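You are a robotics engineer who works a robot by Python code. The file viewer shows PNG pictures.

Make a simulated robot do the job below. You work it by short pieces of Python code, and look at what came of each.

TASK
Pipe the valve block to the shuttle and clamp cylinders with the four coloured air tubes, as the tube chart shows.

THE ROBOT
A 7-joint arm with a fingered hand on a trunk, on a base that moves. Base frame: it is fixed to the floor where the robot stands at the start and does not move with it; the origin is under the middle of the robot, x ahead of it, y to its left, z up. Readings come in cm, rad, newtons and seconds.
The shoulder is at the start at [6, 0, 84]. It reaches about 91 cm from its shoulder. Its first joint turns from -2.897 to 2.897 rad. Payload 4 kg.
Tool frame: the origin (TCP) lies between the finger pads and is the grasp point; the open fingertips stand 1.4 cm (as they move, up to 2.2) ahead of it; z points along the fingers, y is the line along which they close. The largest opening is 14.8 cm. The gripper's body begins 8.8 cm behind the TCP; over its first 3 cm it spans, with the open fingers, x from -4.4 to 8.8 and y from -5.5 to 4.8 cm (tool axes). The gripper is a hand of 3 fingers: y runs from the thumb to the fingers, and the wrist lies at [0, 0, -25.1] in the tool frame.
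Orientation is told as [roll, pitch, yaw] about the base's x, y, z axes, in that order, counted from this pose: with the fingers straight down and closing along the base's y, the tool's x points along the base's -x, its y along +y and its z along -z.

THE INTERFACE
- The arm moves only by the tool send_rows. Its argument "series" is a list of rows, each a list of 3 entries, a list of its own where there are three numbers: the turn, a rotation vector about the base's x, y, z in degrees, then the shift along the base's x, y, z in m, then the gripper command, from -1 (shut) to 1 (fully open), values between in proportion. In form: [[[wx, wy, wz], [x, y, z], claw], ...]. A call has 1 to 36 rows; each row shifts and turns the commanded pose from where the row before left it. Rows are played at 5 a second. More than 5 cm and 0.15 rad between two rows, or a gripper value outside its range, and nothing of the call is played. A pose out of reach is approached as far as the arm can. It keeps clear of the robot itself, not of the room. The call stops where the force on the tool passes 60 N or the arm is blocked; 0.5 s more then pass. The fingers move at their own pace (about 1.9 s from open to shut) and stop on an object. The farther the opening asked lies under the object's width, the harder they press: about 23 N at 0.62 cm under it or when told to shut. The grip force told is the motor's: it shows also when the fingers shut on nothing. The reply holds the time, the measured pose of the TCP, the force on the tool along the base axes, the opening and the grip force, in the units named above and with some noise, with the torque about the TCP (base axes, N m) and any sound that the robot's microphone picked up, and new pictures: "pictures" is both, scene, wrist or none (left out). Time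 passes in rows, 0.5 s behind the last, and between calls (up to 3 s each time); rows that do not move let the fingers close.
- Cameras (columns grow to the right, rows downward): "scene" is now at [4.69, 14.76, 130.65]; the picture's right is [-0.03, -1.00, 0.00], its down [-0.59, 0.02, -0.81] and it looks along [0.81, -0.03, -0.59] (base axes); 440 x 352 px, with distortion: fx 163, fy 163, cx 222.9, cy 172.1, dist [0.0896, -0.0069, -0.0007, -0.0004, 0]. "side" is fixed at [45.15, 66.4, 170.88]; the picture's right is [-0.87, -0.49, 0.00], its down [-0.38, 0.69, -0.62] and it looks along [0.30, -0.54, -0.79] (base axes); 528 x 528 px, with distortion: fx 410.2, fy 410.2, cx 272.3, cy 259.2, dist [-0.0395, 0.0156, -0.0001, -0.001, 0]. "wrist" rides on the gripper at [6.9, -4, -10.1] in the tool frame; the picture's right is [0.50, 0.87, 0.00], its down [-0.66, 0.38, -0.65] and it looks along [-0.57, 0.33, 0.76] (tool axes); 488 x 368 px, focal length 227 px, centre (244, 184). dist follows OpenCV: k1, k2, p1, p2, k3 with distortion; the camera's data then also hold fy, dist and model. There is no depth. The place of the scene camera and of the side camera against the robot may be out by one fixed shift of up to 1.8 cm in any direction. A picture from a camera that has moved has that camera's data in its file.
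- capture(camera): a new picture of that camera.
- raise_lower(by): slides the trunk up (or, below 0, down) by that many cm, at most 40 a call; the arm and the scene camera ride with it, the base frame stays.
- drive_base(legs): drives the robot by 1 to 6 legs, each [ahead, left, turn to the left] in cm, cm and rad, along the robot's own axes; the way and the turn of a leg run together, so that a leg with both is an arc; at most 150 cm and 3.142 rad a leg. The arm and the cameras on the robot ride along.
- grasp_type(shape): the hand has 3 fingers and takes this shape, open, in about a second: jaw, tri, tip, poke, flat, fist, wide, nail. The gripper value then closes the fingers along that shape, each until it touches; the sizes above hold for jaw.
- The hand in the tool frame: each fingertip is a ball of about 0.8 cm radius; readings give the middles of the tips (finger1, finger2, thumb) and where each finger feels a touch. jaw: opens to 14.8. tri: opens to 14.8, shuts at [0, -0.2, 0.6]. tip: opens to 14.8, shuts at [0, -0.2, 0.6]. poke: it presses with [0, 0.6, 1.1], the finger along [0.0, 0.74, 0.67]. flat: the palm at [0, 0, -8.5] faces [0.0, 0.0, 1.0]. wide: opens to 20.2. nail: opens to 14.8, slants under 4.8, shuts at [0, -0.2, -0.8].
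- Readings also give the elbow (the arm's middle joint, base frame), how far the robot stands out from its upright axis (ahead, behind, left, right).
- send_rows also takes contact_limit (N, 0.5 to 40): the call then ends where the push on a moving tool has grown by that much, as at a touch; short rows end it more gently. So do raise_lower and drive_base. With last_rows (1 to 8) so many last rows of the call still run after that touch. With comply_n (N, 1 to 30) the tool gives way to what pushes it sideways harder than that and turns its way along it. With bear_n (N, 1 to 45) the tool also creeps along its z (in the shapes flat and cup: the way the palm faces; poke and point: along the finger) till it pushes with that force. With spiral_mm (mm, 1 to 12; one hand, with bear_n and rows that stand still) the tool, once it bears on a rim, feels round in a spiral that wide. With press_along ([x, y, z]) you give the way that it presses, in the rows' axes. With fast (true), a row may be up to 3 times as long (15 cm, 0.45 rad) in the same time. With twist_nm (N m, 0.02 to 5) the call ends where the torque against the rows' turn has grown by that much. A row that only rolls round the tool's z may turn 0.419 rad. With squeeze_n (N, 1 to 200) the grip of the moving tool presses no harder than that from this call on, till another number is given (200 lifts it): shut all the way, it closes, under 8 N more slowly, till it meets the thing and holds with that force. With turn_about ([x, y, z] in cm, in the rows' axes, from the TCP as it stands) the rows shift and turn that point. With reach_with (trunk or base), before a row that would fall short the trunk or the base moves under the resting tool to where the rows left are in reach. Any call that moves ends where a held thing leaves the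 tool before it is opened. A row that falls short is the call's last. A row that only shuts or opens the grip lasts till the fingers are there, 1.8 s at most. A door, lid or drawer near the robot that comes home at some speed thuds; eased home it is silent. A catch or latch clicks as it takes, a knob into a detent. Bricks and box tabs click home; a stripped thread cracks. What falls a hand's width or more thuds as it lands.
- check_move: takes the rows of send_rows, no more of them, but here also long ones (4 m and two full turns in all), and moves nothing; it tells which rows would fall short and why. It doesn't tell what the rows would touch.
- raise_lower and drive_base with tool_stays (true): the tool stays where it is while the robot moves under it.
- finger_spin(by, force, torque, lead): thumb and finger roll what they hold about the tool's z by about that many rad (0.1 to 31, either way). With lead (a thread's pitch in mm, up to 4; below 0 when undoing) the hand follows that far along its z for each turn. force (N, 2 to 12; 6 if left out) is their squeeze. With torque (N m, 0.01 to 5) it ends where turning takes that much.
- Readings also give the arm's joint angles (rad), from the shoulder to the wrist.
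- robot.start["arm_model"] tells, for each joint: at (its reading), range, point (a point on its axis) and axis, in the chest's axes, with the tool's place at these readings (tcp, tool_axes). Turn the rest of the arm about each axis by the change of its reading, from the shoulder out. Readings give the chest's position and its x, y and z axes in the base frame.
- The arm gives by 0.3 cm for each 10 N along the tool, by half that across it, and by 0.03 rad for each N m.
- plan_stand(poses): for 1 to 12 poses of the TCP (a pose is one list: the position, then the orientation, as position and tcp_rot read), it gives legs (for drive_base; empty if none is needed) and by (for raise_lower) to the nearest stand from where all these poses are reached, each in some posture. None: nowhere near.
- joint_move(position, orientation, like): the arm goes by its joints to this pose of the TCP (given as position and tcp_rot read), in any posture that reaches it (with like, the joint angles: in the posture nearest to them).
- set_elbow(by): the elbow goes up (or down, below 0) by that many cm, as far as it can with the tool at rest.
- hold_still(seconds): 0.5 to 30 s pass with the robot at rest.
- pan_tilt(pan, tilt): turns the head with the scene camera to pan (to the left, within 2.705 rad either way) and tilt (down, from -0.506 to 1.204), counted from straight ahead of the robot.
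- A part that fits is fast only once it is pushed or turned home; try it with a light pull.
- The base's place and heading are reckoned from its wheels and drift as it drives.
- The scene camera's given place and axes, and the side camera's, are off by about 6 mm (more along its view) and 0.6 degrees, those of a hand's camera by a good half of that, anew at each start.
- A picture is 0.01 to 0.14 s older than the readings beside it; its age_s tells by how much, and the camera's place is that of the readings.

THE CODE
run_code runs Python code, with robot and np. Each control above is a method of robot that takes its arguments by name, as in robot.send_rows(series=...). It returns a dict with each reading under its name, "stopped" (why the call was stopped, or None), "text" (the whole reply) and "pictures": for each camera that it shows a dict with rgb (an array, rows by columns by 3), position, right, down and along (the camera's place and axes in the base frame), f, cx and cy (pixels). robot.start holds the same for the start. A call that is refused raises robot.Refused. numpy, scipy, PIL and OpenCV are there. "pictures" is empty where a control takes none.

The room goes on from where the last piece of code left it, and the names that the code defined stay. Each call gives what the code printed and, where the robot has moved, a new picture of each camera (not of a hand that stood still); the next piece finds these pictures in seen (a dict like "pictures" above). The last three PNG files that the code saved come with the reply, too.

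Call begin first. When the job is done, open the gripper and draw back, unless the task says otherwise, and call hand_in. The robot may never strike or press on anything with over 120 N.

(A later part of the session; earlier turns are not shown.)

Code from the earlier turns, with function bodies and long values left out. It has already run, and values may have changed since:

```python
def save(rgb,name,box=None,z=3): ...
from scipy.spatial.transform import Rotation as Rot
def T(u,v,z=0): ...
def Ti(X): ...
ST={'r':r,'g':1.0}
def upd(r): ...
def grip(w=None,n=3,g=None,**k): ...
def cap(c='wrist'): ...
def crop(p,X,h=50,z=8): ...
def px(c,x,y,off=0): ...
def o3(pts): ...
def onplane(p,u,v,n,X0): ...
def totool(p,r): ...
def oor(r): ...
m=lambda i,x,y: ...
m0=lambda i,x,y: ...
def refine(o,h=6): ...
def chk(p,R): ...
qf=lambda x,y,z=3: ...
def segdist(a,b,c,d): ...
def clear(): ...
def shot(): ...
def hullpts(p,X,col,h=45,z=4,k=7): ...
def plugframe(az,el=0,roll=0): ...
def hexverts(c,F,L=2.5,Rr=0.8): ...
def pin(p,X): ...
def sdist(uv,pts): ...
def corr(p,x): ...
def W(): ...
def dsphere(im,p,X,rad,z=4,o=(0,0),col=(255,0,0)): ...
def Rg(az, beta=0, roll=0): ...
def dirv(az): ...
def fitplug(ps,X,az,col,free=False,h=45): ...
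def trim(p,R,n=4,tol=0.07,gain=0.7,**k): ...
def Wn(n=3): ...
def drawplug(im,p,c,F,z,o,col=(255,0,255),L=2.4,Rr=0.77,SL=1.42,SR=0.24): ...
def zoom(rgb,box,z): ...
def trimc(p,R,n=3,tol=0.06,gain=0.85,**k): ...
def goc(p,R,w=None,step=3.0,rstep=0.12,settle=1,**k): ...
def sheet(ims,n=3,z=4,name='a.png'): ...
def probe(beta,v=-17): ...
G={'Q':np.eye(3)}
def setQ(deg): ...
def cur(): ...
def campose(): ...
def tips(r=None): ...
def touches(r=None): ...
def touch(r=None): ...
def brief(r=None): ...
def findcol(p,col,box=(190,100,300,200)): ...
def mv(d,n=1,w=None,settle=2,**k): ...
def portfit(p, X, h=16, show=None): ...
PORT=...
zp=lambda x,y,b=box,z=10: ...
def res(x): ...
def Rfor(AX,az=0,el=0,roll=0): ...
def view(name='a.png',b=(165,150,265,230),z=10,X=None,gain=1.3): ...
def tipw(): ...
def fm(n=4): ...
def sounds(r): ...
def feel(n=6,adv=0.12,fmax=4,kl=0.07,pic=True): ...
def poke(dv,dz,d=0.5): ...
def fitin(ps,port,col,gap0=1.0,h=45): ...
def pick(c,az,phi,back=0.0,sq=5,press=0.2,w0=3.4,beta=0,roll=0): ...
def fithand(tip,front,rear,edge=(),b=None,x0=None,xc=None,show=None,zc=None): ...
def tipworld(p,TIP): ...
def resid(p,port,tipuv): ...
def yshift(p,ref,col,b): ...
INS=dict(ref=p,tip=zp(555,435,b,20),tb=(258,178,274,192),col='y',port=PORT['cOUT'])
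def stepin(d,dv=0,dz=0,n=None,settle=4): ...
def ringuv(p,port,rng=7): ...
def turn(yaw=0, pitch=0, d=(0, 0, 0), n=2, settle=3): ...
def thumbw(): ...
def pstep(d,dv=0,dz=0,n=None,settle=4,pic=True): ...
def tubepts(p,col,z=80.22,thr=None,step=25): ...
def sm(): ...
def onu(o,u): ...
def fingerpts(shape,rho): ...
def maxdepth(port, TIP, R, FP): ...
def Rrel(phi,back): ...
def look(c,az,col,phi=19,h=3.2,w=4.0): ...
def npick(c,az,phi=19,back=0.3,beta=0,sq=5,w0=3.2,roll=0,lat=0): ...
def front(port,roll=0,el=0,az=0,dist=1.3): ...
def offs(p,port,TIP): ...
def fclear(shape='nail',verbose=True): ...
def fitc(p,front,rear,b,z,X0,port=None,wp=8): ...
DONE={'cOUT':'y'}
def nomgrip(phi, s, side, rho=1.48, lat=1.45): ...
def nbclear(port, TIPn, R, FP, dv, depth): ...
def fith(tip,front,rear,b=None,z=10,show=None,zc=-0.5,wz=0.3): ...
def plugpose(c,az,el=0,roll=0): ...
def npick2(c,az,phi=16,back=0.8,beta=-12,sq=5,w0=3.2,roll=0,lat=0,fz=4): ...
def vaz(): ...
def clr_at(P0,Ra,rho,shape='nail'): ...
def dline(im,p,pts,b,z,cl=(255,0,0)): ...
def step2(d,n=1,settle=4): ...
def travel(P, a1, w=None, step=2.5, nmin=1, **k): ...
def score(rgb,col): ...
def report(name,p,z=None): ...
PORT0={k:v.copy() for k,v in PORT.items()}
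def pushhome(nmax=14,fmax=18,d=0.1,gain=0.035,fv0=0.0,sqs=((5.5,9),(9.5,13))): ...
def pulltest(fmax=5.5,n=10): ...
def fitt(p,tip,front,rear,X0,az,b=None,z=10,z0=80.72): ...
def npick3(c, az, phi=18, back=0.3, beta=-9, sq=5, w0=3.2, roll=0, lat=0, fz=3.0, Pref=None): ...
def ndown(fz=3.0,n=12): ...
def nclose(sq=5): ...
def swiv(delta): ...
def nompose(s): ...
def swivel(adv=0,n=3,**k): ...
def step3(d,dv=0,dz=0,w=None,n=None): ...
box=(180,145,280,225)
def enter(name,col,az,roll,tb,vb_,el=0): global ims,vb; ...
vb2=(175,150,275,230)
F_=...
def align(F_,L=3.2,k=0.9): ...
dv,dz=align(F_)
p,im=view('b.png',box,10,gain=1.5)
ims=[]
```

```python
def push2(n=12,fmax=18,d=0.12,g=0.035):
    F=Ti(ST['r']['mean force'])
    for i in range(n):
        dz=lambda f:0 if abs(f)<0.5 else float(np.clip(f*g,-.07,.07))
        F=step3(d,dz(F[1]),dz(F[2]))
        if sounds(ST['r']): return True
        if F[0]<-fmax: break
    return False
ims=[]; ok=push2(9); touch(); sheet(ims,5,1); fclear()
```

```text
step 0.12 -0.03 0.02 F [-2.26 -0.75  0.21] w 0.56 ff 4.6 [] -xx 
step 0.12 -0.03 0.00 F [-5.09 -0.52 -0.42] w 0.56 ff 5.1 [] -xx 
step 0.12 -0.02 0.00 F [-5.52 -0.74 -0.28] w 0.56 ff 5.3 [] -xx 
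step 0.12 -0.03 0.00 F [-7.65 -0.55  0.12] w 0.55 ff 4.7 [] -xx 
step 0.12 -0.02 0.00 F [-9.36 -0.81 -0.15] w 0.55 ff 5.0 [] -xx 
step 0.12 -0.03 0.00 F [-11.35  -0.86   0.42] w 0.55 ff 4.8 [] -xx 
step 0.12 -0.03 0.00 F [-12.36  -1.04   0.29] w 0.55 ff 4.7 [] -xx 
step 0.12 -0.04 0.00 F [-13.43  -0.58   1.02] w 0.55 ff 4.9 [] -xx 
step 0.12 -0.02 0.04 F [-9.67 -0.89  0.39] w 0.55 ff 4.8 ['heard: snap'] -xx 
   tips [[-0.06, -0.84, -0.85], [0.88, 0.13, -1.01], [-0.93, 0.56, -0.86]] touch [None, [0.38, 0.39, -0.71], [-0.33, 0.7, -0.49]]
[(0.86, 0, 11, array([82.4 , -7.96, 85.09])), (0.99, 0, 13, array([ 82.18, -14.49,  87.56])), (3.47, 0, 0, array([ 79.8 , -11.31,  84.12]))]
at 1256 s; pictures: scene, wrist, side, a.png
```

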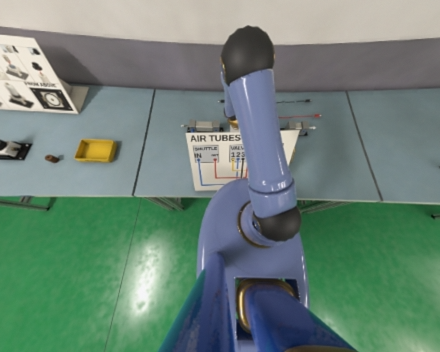

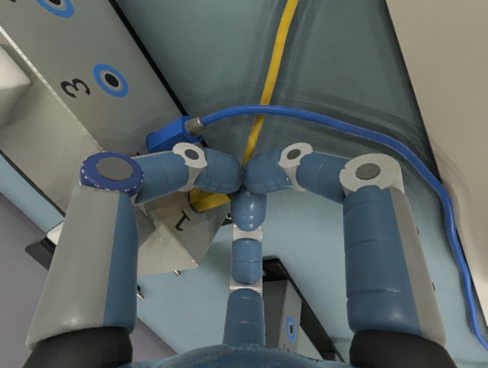

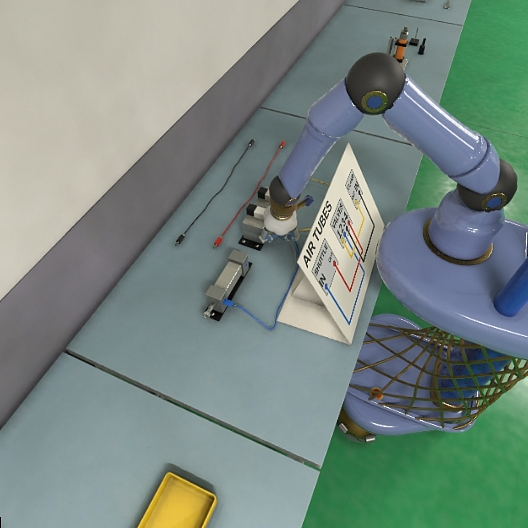

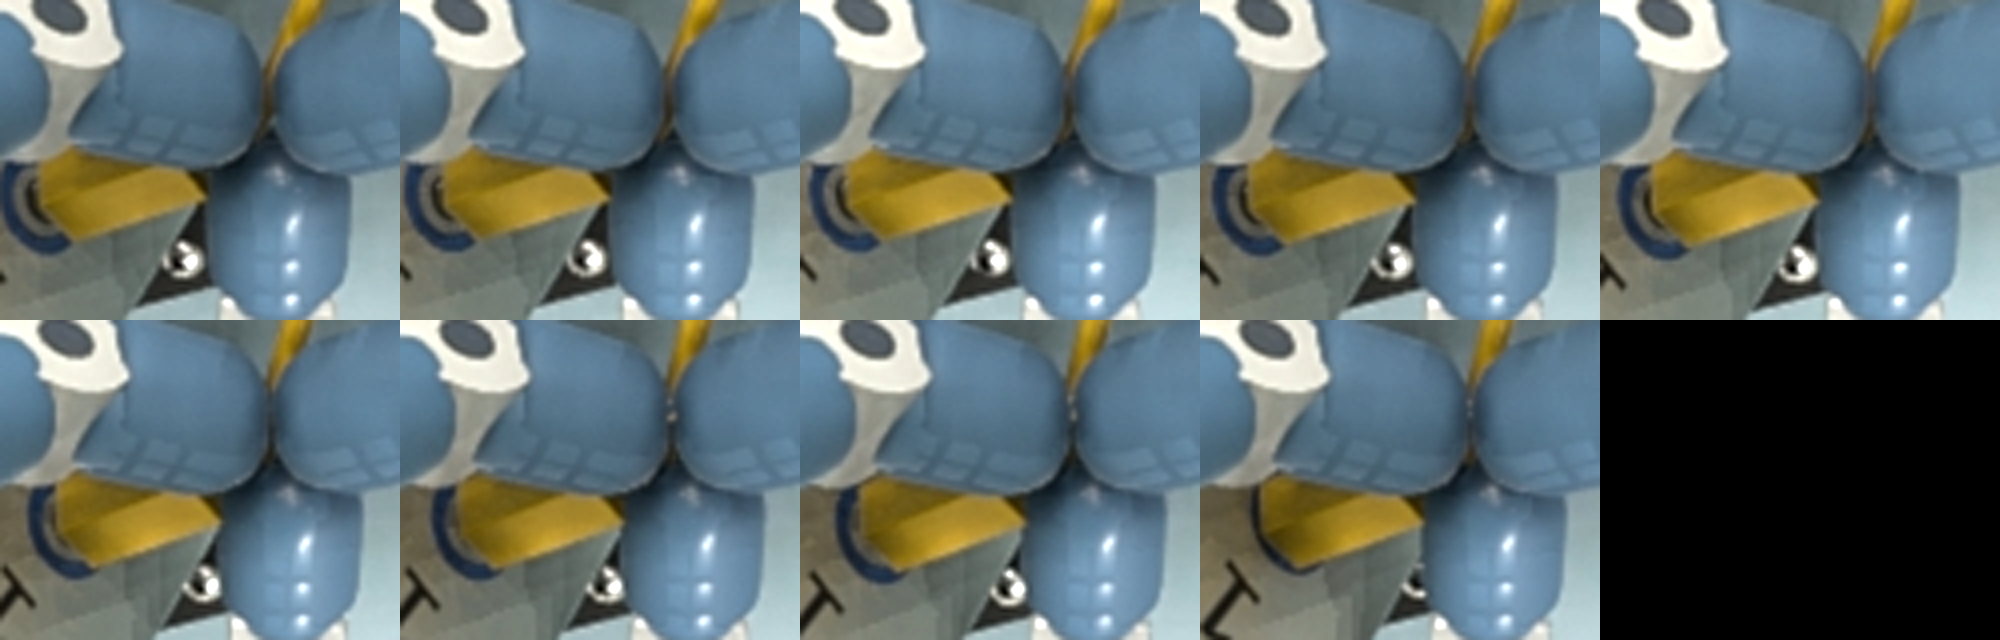

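```python
ims=[]; step3(0.1)
pulltest(5,8); ims.append(view(None,vb2,4,gain=1.5)[1])
r=mv(T(0.1,0,0),1); r=grip(2.4,n=4); brief(); touch(); ims.append(view(None,vb2,4,gain=1.5)[1])
P0,Ra=cur(); r=mv(-Ra[:,2]*4+T(0.2,0,0),8,contact_limit=2.5); brief()
r=goc(T(80,-11,95),Rg(-10),step=1.0,rstep=0.08,contact_limit=3,settle=3); brief(); print(clear())
sheet(ims,3,1); DONE['v1']='y'
s=cap('side'); save(s['rgb'],'b.png',(160,120,380,360),4)
```

```text
step 0.10 0.00 0.00 F [-10.08  -0.48   0.73] w 0.55 ff 5.6 [] -xx 
  pull [-10.03  -0.23   0.16] []
  pull [-5.69  0.31  0.58] []
  pull [-2.14  0.65  0.6 ] []
  pull [0.51 0.68 1.05] []
  pull [2.74 1.41 1.19] []
  pull [3.44 0.2  0.73] []
  pull [4.14 1.15 1.29] []
  pull [3.9  0.9  0.78] []
uvz [ 80.12 -11.52  83.57] F [0.44 0.34 0.38] w 2.38 ff 0.0 clr 8.0 []
   tips [[-0.03, -1.88, -0.82], [1.76, 0.92, -0.79], [-1.78, 1.02, -0.8]] touch [None, None, None]
uvz [ 79.58 -10.53  87.38] F [-0.23 -0.47 -0.38] w 2.38 ff 0.1 clr 8.5 []
uvz [ 79.79 -10.92  95.08] F [-0.26 -0.15  0.17] w 2.38 ff 0.0 clr 11.9 []
[np.float64(31.1), np.float64(18.6), np.float64(11.9)]
at 1274 s; pictures: scene, wrist, side, a.png, b.png
```

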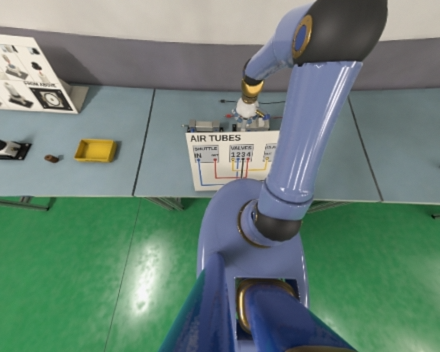

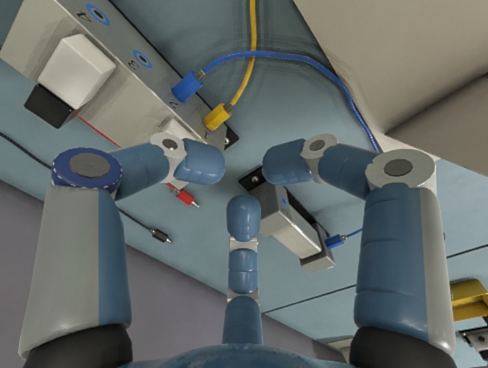

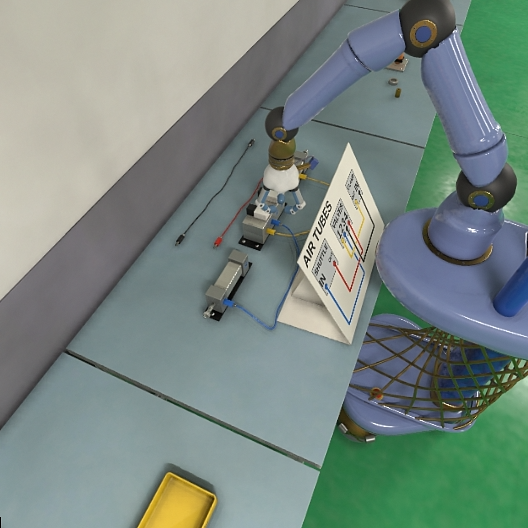

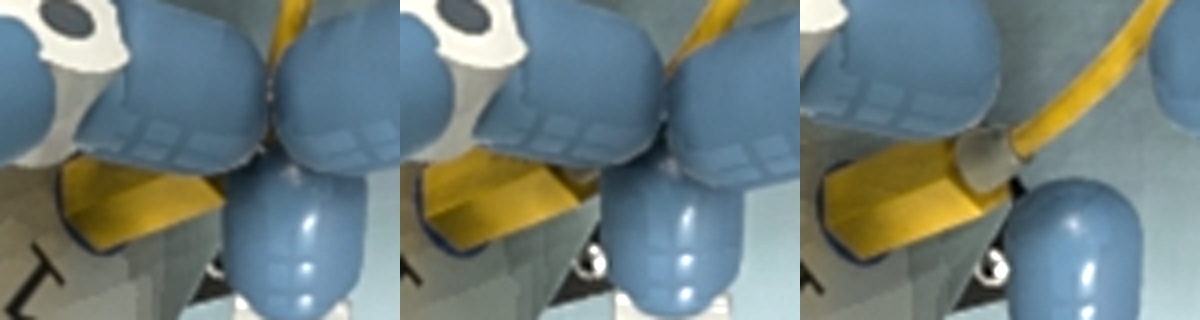

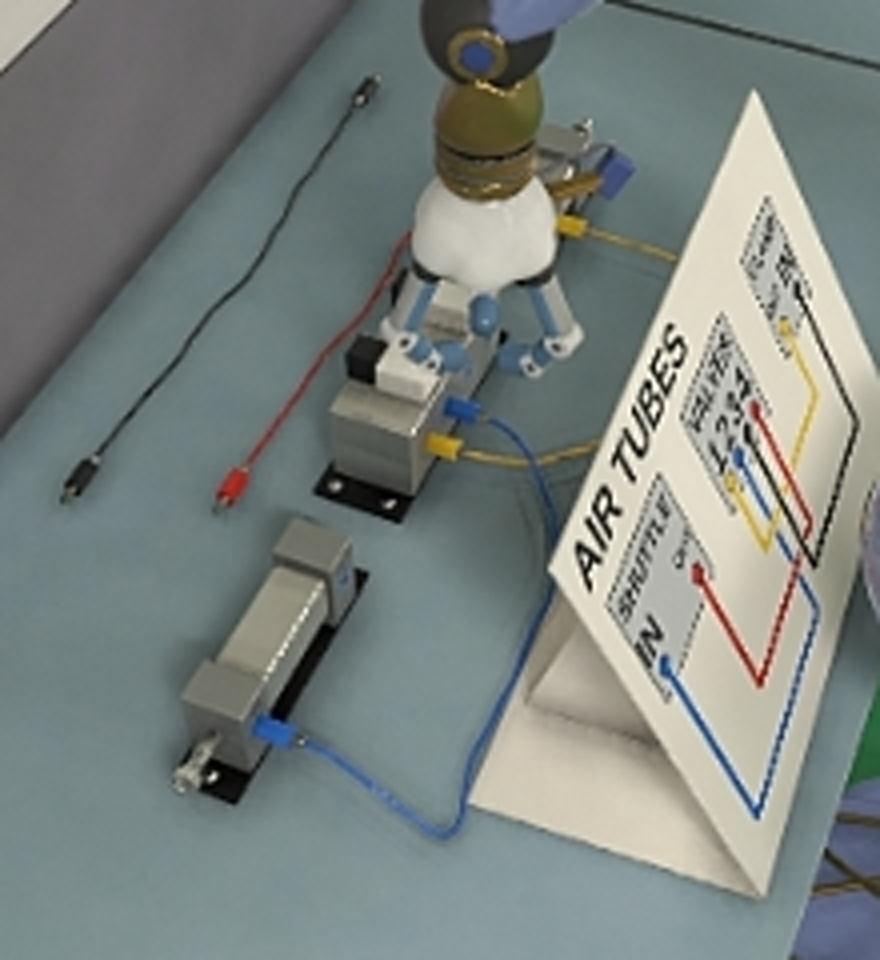

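```python
setQ(0); print(vaz())
r=upd(robot.drive_base(legs=[[0.3,9,0]],tool_stays=True,contact_limit=10)); print(r['stopped'],Ti(r['chest position']))
r=goc(T(88,-8,97),Rg(108),w=3.6,step=1.5); brief(); print(clear())
r=goc(T(96,-5,92),Rg(108),step=1.2,settle=3,contact_limit=4); brief(); print(clear(),r['joint angles'])
p=Wn(2); save(p['rgb'],'a.png',None,2); INS['col']='r'
c,az=fitplug([p],findcol(p,'r',(200,70,300,170)),90,'r')
s=cap('side'); save(s['rgb'],'b.png',(190,160,310,280),7)
```

```text
110.16811438860498
None [ 30.6   -5.69 115.46]
uvz [87.89 -8.08 97.17] F [-0.32 -0.17 -0.4 ] w 3.49 ff 0.0 clr 20.1 []
[np.float64(28.8), np.float64(24.5), np.float64(20.1)]
uvz [95.8  -4.82 92.01] F [0.13 0.2  0.29] w 3.49 ff 0.0 clr 22.0 []
[np.float64(22.9), np.float64(22.0), np.float64(28.1)] [0.098, 0.983, 0.199, 1.166, -0.188, 1.007, -1.77]
plug [96.44 -4.53 80.75] az 89.8 el 0.0 roll 9.3 rms 0.56
at 1283 s; pictures: scene, wrist, side, a.png, b.png
```

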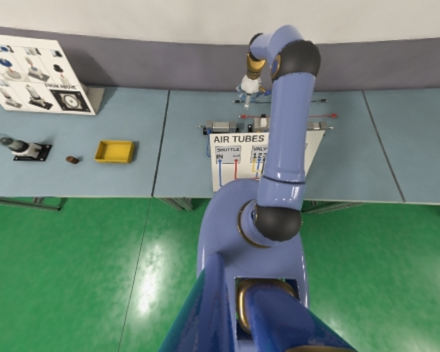

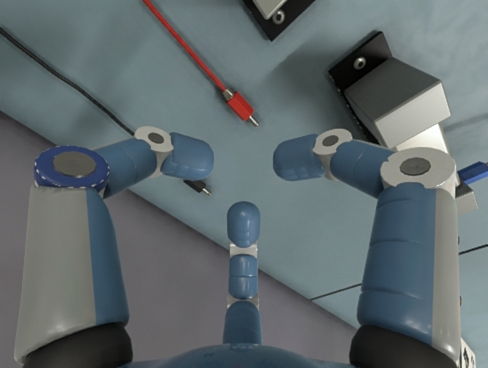

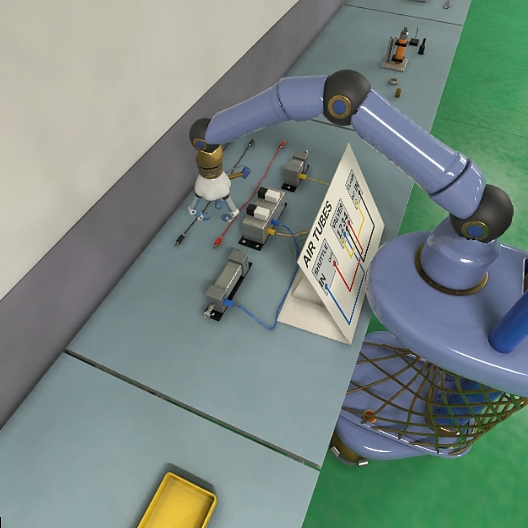

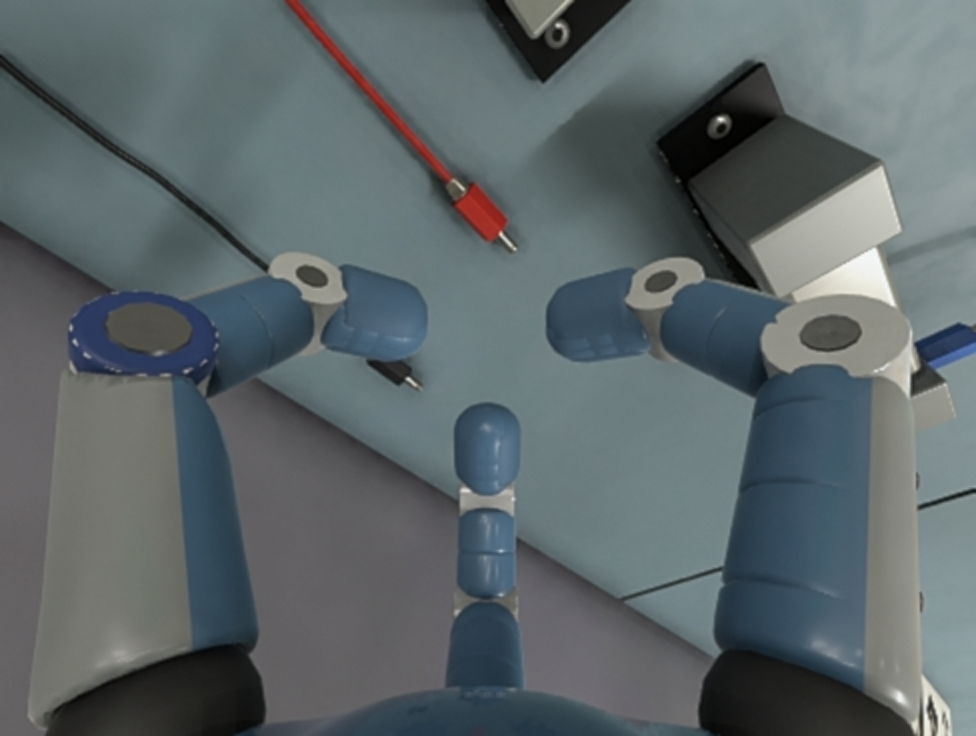

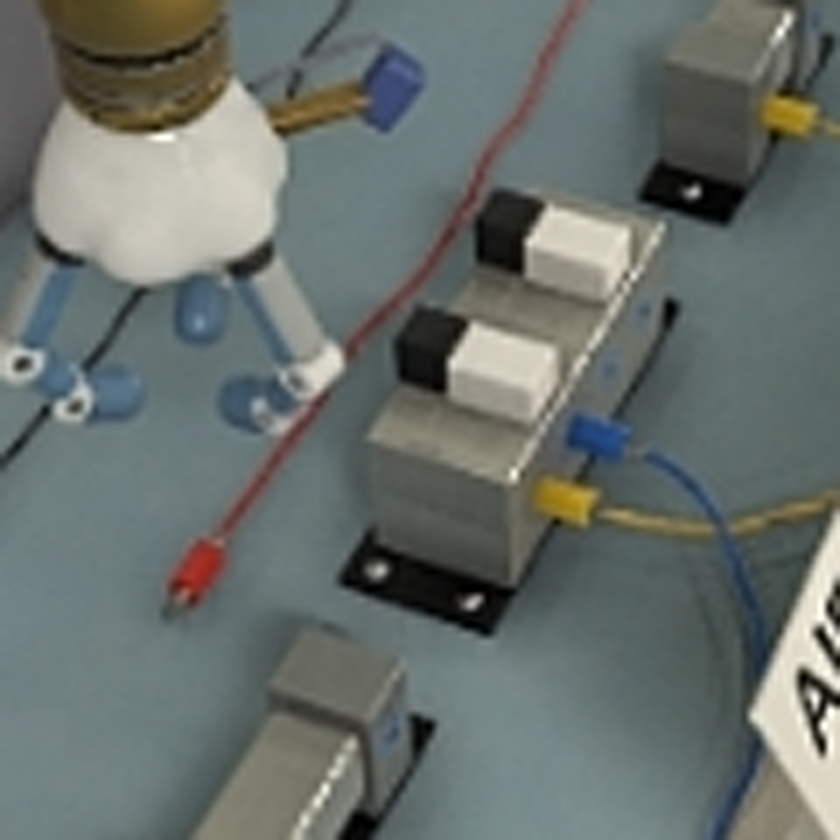

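```python
r=goc(np.r_[c[:2],83.5]-dirv(az)*1.0,Rg(az,0,4)@Rot.from_euler('z',np.radians(-19)).as_matrix(),w=3.3,step=0.8,settle=3,contact_limit=3); brief(); print(clear(),r['joint angles'])
p=Wn(2); c,az=fitplug([p],findcol(p,'r',(200,110,290,200)),az,'r')
tgt,R=npick3(c,az,phi=19,back=0.3,beta=0,roll=4)
print('cam',Ti(campose()[0]+R@G['CT']['position']),ST['r']['joint angles'])
p=Wn(2); P0,Ra=campose(); c2,az2=fitplug([p],c,az,'r'); e=(c2-c)-(P0-tgt); e[2]=0; print('err',Ti(e))
s=cap('side'); save(s['rgb'],'b.png',(190,180,290,270),7)
```

```text
uvz [96.53 -5.55 83.38] F [-0.16 -0.13  0.12] w 3.39 ff 0.0 clr 16.6 []
[np.float64(16.9), np.float64(16.6), np.float64(30.2)] [0.084, 1.218, 0.187, 0.965, -0.208, 1.038, -1.794]
plug [96.49 -4.68 80.75] az 90.1 el 0.0 roll 5.0 rms 0.67
[np.float64(15.0), np.float64(14.6), np.float64(30.7)]
uvz [96.61 -5.69 80.32] F [-0.01 -0.01 -0.07] w 3.26 ff 0.1 clr 14.3 []
[np.float64(14.4), np.float64(14.3), np.float64(30.5)]
cam [ 92.19 -11.53  90.69] [0.079, 1.295, 0.183, 0.909, -0.216, 1.018, -1.801]
plug [96.58 -4.41 80.75] az 89.7 el 0.0 roll -4.1 rms 0.63
err [0.19 0.07 0.  ]
at 1292 s; pictures: scene, wrist, side, b.png
```

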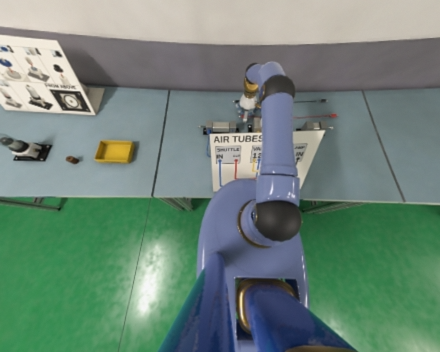

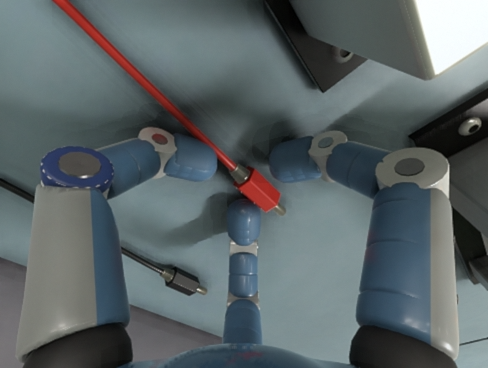

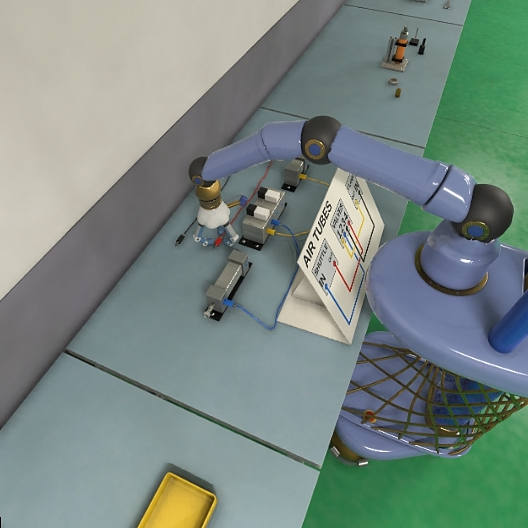

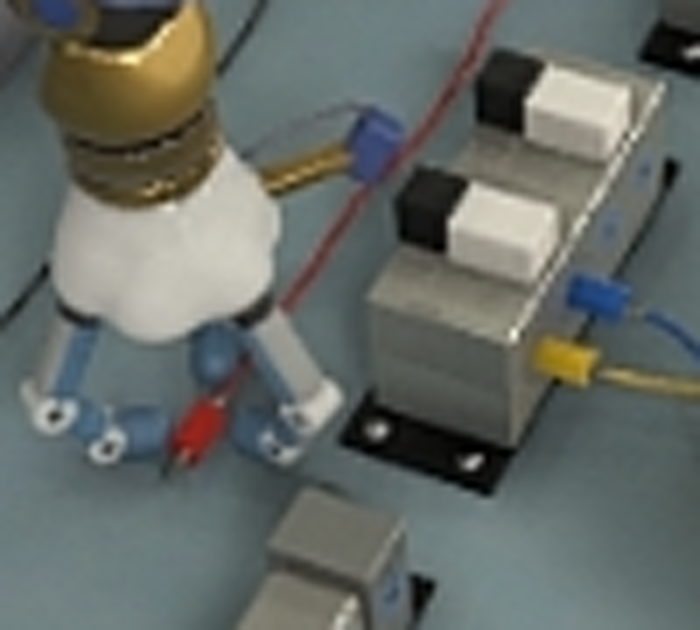

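```python
mv(e*0.9,1)
ndown(2.0); ims=nclose(); sheet(ims,3,2)
box=(210,140,310,220); p,im=view('b.png',box,10,gain=1.4); print(clear())
```

```text
z 80.13 [ 0.17  0.32 -0.14] ---
   z 79.99 [ 0.57 -0.04  1.55] -x-
   z 79.96 [-0.34  0.61  4.86] -xx
uvz [96.86 -5.71 79.82] F [0.24 0.29 2.53] w 1.95 ff 5.4 clr 13.8 []
   tips [[1.46, 0.82, -0.87], [-1.35, 0.82, -0.95], [0.04, -1.59, -0.93]] touch [[0.98, 0.62, -0.62], [-0.97, 0.78, -0.55], None]
uvz [96.82 -5.8  82.35] F [ 0.17 -0.55 -0.31] w 1.81 ff 5.1 clr 15.5 []
   tips [[1.46, 0.82, -0.87], [-1.35, 0.82, -0.95], [-0.02, -1.65, -1.03]] touch [[0.94, 0.53, -0.6], [-0.76, 0.79, -0.7], [0.29, -1.01, -0.84]]
[np.float64(15.8), np.float64(15.5), np.float64(30.6)]
at 1300 s; pictures: scene, wrist, side, a.png, b.png
```

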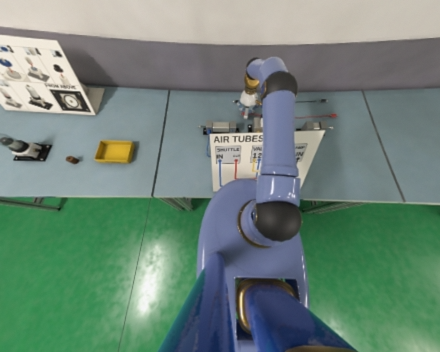

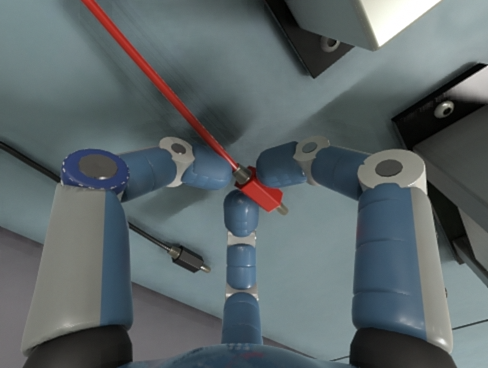

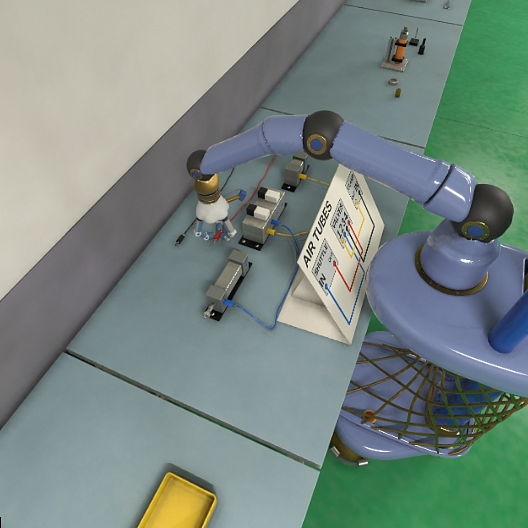

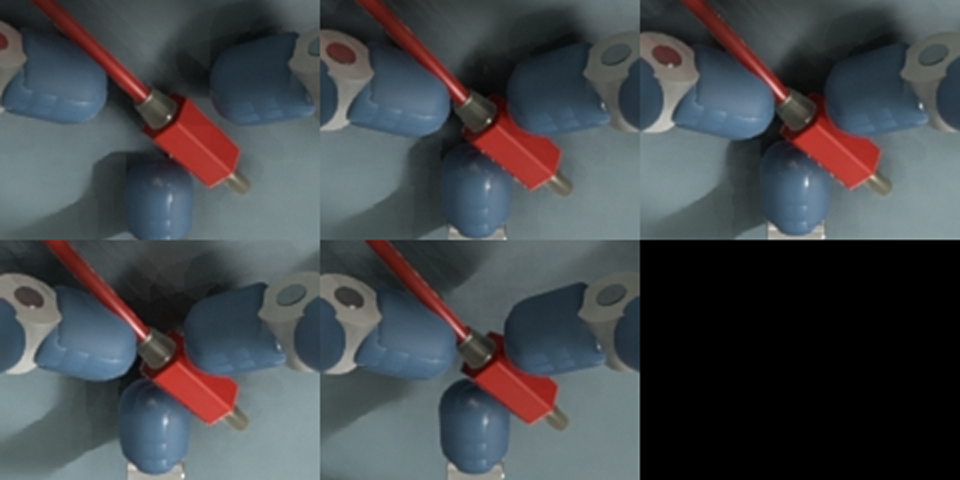

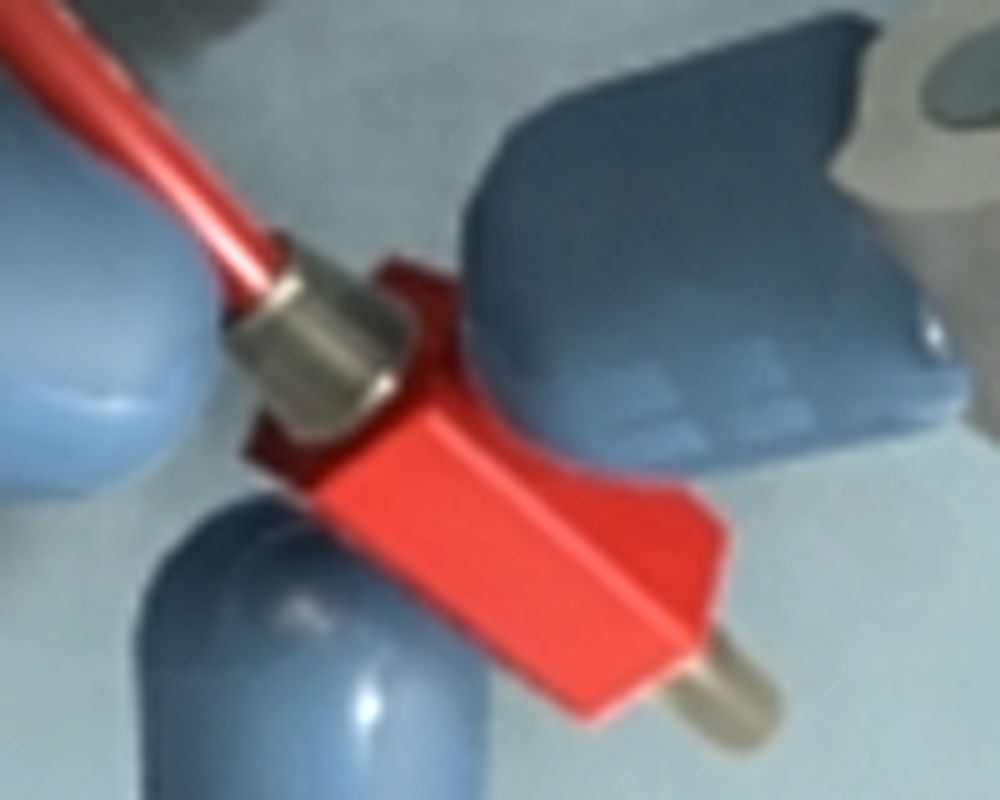

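```python
TIP,AX=fith((742,708),[(733,535),(700,655),(587,722)],[(433,405),(313,492),(243,455),(393,255)],zc=-0.6,wz=1)
for (u,v,z_,a) in ((95.5,-2,91,95),(92,3,91,110),(85,5,91,125),(78,5,90,115),(77.5,7,88,70),(77.5,5,87,30)):
    r=goc(*plugpose(T(u,v,z_),a),step=1.0,rstep=0.1,contact_limit=4,settle=2); brief()
    if r['stopped'] or oor(r): break
print(r['joint angles'],clear()); touch()
s=cap('side'); save(s['rgb'],'b.png',(160,120,380,360),4)
```

```text
c [ 0.05  0.96 -0.75] yaw(+right) 19.6 pitch(+down) 2.1 roll -6.0 +- [0.05 0.04 0.07 0.4  0.54 0.75] rms 0.24 tip [-0.84  3.45 -0.65] s [3.25 2.31 5.08] lat [1.29 1.38 0.96]
uvz [95.76 -2.83 90.15] F [-0.23  0.16 -0.15] w 1.81 ff 5.3 clr 21.1 []
uvz [92.73  2.49 90.1 ] F [ 0.07 -0.04  0.01] w 1.63 ff 5.0 clr 21.5 []
uvz [85.64  4.38 90.22] F [-0.13  0.01 -0.2 ] w 1.58 ff 4.4 clr 18.9 []
uvz [78.73  4.42 89.21] F [ 0.29  0.09 -0.27] w 1.5 ff 4.6 clr 11.8 []
uvz [77.52  6.02 87.09] F [ 0.57  0.01 -0.44] w 1.5 ff 5.1 clr 10.3 []
uvz [76.89  4.12 86.39] F [ 0.13 -0.23 -0.39] w 1.5 ff 5.4 clr 8.9 []
[-0.309, 0.681, -0.091, 2.04, 0.188, 0.389, -0.798] [np.float64(28.8), np.float64(10.3), np.float64(8.9)]
   tips [[1.38, 0.77, -0.8], [-1.28, 0.43, -0.88], [-0.12, -1.48, -0.93]] touch [[0.96, 0.62, -0.66], [-0.71, 0.65, -0.48], [0.42, -0.91, -0.64]]
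at 1319 s; pictures: scene, wrist, side, b.png
```

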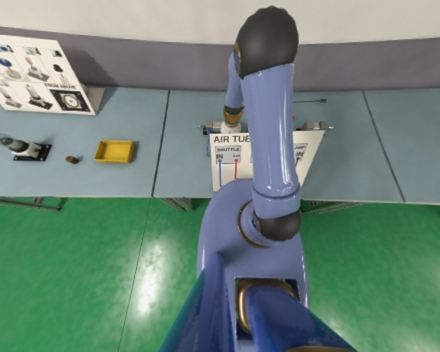

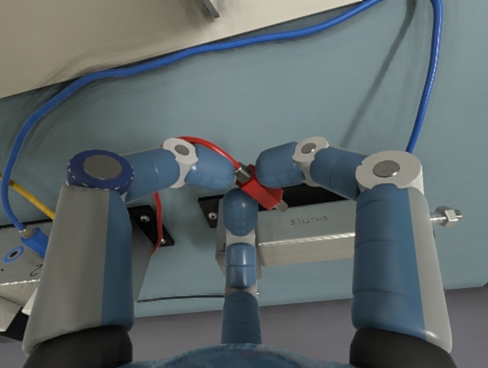

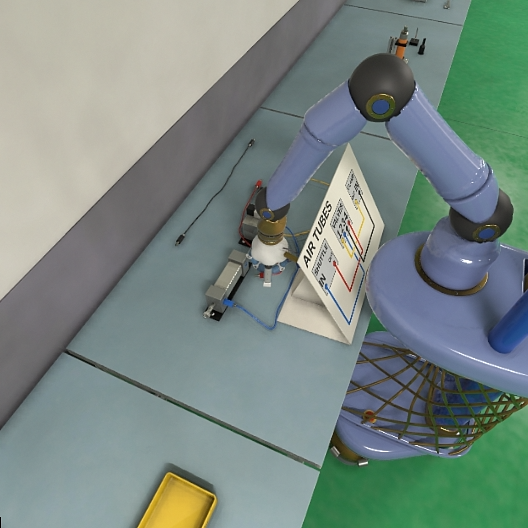

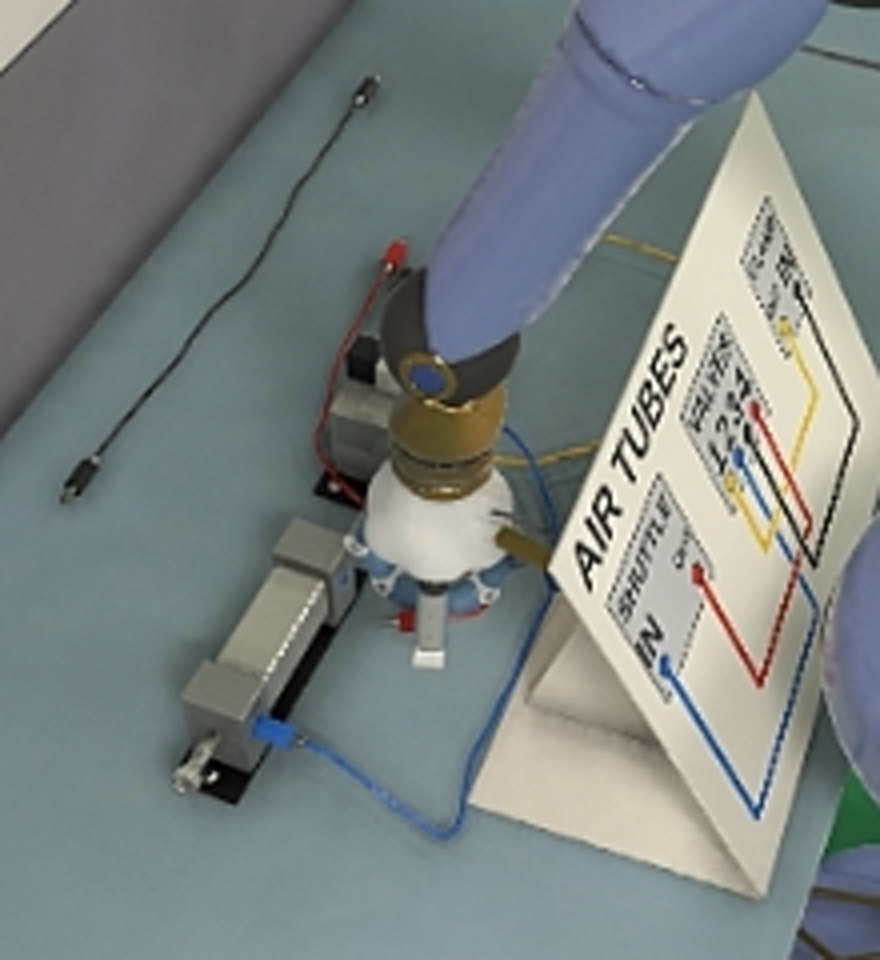

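```python
for (u,v,z_,a) in ((78.8,3.5,86,10),(78.8,2.3,84.3,0)):
    r=goc(*plugpose(T(u,v,z_),a,0,5),step=0.6,rstep=0.08,contact_limit=3,settle=3); brief()
    if r['stopped'] or oor(r): break
print(clear()); touch()
p,im=view('b.png',box,10,gain=1.4); X=report('sOUT',p)
```

```text
uvz [77.88  2.99 85.43] F [-0.22  0.01 -0.16] w 1.5 ff 4.9 clr 10.2 []
uvz [77.97  2.38 83.67] F [ 0.19  0.21 -0.22] w 1.47 ff 5.4 clr 9.7 []
[np.float64(27.4), np.float64(9.8), np.float64(9.7)]
   tips [[1.38, 0.77, -0.8], [-1.28, 0.43, -0.88], [-0.12, -1.48, -0.93]] touch [[0.87, 0.58, -0.54], [-0.67, 0.57, -0.29], [0.41, -0.91, -0.71]]
sOUT old [84.15  2.23 84.3 ] new [84.    2.23 84.3 ] q 1.00
at 1322 s; pictures: scene, wrist, side, b.png
```

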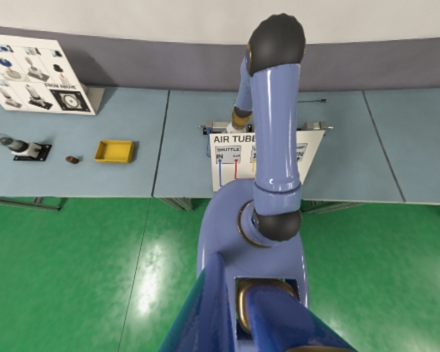

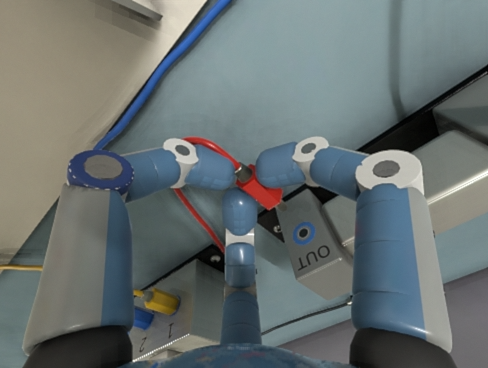

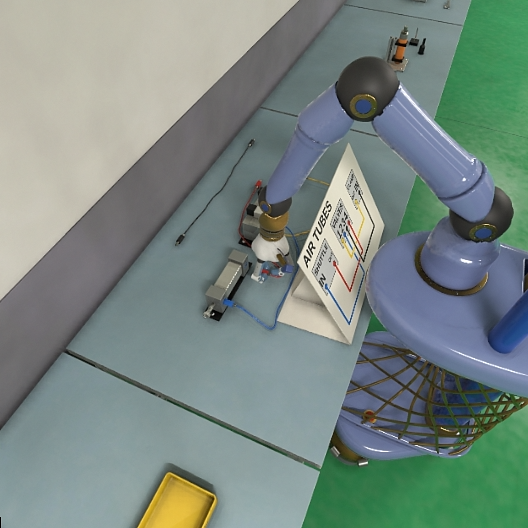

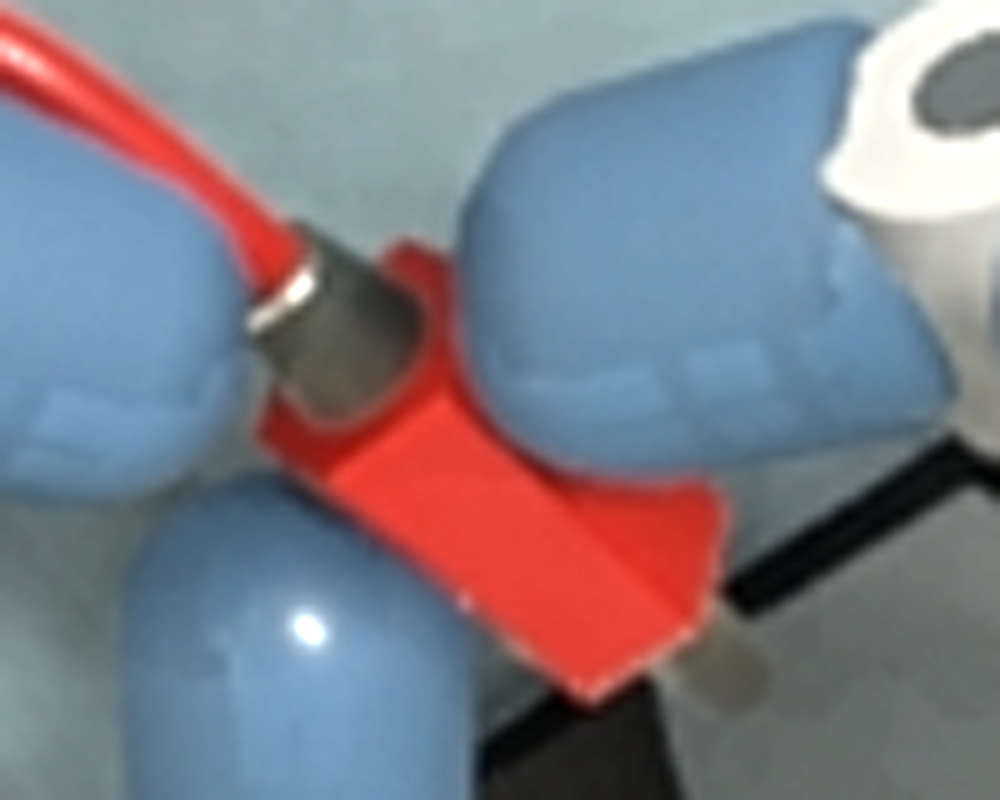

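```python
TIP,AX=fith((733,672),[(733,508),(698,630),(590,705)],[(445,390),(325,482),(255,437),(408,238)],zc=-0.6,wz=1)
PORT['sOUT']=T(84.02,2.23,84.27)
FP=fingerpts('nail',[1.58,1.4,1.48]); PP=np.array([0.1,0.6,-0.5])
for dl in (0,5,10):
    T2,A2=swiv(dl); print(dl,[(ro,round(float(maxdepth(PORT0['sOUT'],T2,Rfor(A2,0,0,ro),FP)),2)) for ro in (0,5,10,15)])
enter('sOUT','r',0,5,(260,192,286,214),(255,180,325,245)); sheet(ims,4,1); touch()
```

```text
c [ 0.07  0.99 -0.58] yaw(+right) 20.7 pitch(+down) 4.9 roll -5.1 +- [0.05 0.04 0.07 0.4  0.53 0.75] rms 0.33 tip [-0.86  3.45 -0.35] s [3.33 2.72 4.91] lat [1.16 1.49 1.06]
0 [(0, 0.69), (5, 0.79), (10, 0.82), (15, 0.84)]
5 [(0, 1.05), (5, 1.12), (10, 1.15), (15, 1.16)]
10 [(0, 1.35), (5, 1.39), (10, 1.42), (15, 1.43)]
uvz [79.4   1.75 83.57] F [ 0.   -0.26 -0.2 ] w 1.47 ff 4.9 clr 9.8 []
[np.float64(27.4), np.float64(9.8), np.float64(10.0)]
[ 1.24 -0.01 -0.02] 0.9996280867911663
step 0.54 -0.01 -0.02 F [ 0.22  0.15 -0.53] w 1.47 ff 5.0 slip [0. 0.] a,b [-0.96  0.01] q 0.93 [] T xxx
[ 0.75 -0.04 -0.06] 0.9337934436829902
step 0.40 -0.03 -0.05 F [0.33 0.11 0.4 ] w 1.46 ff 5.6 slip [ 0.12 -0.12] a,b [-0.62 -0.08] q 0.87 [] T xxx
[0.26 0.13 0.08] 0.8610717546732929
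step 0.12 0.08 0.04 F [-0.25 -0.12  0.16] w 1.46 ff 5.3 slip [ 0.12 -0.12] a,b [-0.47  0.05] q 0.83 [] T xxx
step 0.12 0.00 0.00 F [-0.12  0.09 -0.21] w 1.46 ff 4.9 slip [0.12 0.  ] a,b [-0.39  0.06] q 0.84 [] T xxx
step 0.12 0.00 0.00 F [ 0.27 -0.1  -0.1 ] w 1.46 ff 4.9 slip [0. 0.] a,b [-0.32  0.08] q 0.84 [] T xxx
step 0.12 -0.04 0.00 F [-0.27  0.16 -0.06] w 1.46 ff 4.6 slip [ 0.   -0.12] a,b [-0.07  0.05] q 0.79 [] T xxx
step 0.12 0.00 0.00 F [-0.38  0.08  0.  ] w 1.44 ff 5.4 slip [0.   0.12] a,b [-0.02  0.01] q 0.77 [] T xxx
step 0.12 0.00 0.00 F [-0.97  0.61  0.47] w 1.44 ff 4.2 slip [-0.38  0.12] a,b [0.   0.02] q 0.76 [] T xxx
step 0.12 0.00 0.00 F [-2.26  0.19 -0.05] w 1.38 ff 4.5 slip [-0.5  -1.25] a,b [ 0.11 -0.04] q 0.74 [] T xxx
   tips [[1.4, 0.73, -0.78], [-1.16, 0.34, -0.87], [-0.12, -1.48, -0.93]] touch [[0.95, 0.5, -0.67], [-0.64, 0.62, -0.29], [0.41, -0.96, -0.7]]
at 1334 s; pictures: scene, wrist, side, a.png
```

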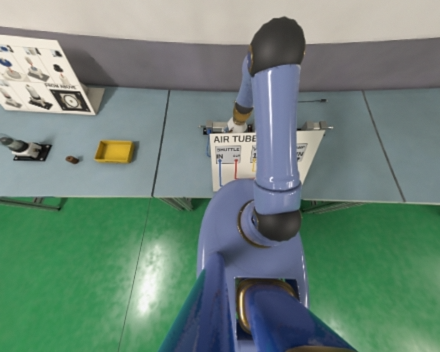

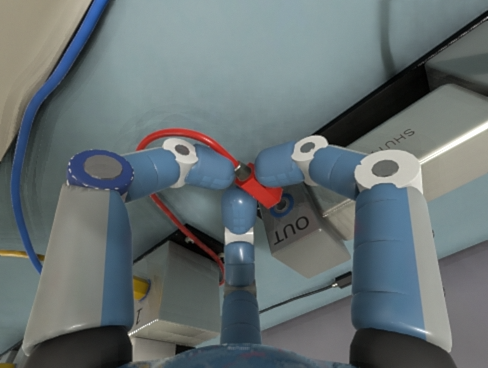

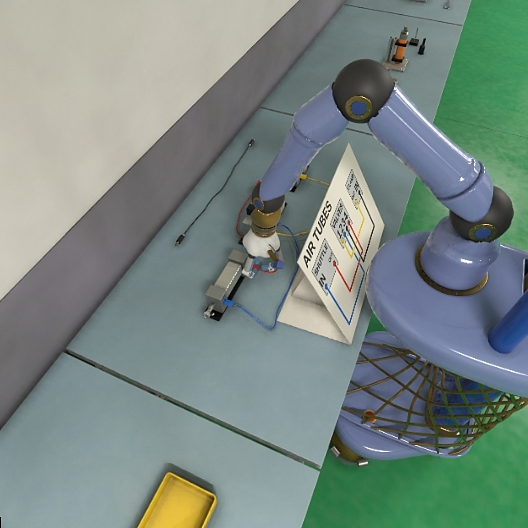

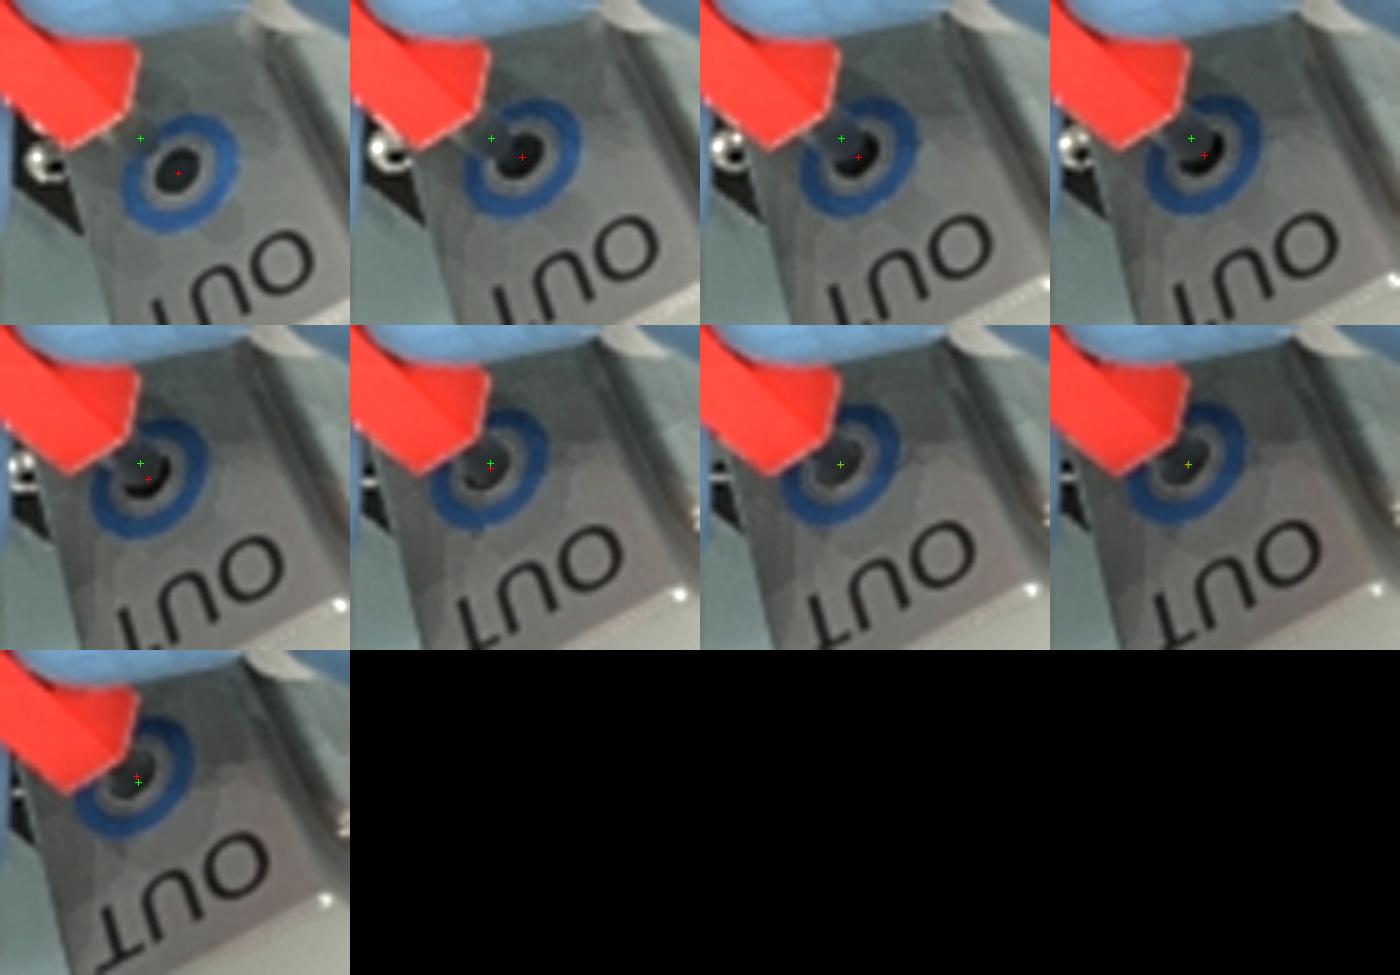

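```python
vb2=(220,155,320,235); ims=[]
swivel(d=4,az=1,adv=0.03)
for i in range(6):
    F=step3(0.1)
    if F[0]<-5.0: break
sheet(ims,4,1); touch(); p,im=view('b.png',box,10,gain=1.4); fclear()
```

```text
swivel {'d': 4, 'az': 1, 'el': 0, 'roll': 5} F [-2.89  0.84  0.11] w 1.29 ff 5.0 []  [np.float64(11.3), np.float64(11.7)]
step 0.10 0.00 0.00 F [-3.88  0.67 -0.16] w 1.29 ff 4.7 [] xxx 
step 0.10 0.00 0.00 F [-4.19  0.73  0.13] w 1.29 ff 5.0 [] xxx 
step 0.10 0.00 0.00 F [-4.67  0.62 -0.04] w 1.28 ff 5.0 [] xxx 
step 0.10 0.00 0.00 F [-4.03  1.27 -0.42] w 1.28 ff 5.4 [] xxx 
step 0.10 0.00 0.00 F [-4.16  0.84 -0.47] w 1.28 ff 4.9 [] xxx 
step 0.10 0.00 0.00 F [-5.11  0.87 -0.14] w 1.28 ff 5.0 [] xxx 
   tips [[1.49, 0.58, -0.8], [-1.08, 0.42, -0.86], [0.01, -1.37, -0.87]] touch [[1.02, 0.53, -0.49], [-0.48, 0.46, -0.3], [0.49, -1.06, -0.61]]
[(1.19, 8, 11, array([82.35,  5.67, 86.2 ])), (0.15, 6, 5, array([83.37, -0.1 , 84.78])), (3.08, 6, 0, array([80.24,  1.26, 84.24]))]
at 1342 s; pictures: scene, wrist, side, a.png, b.png
```

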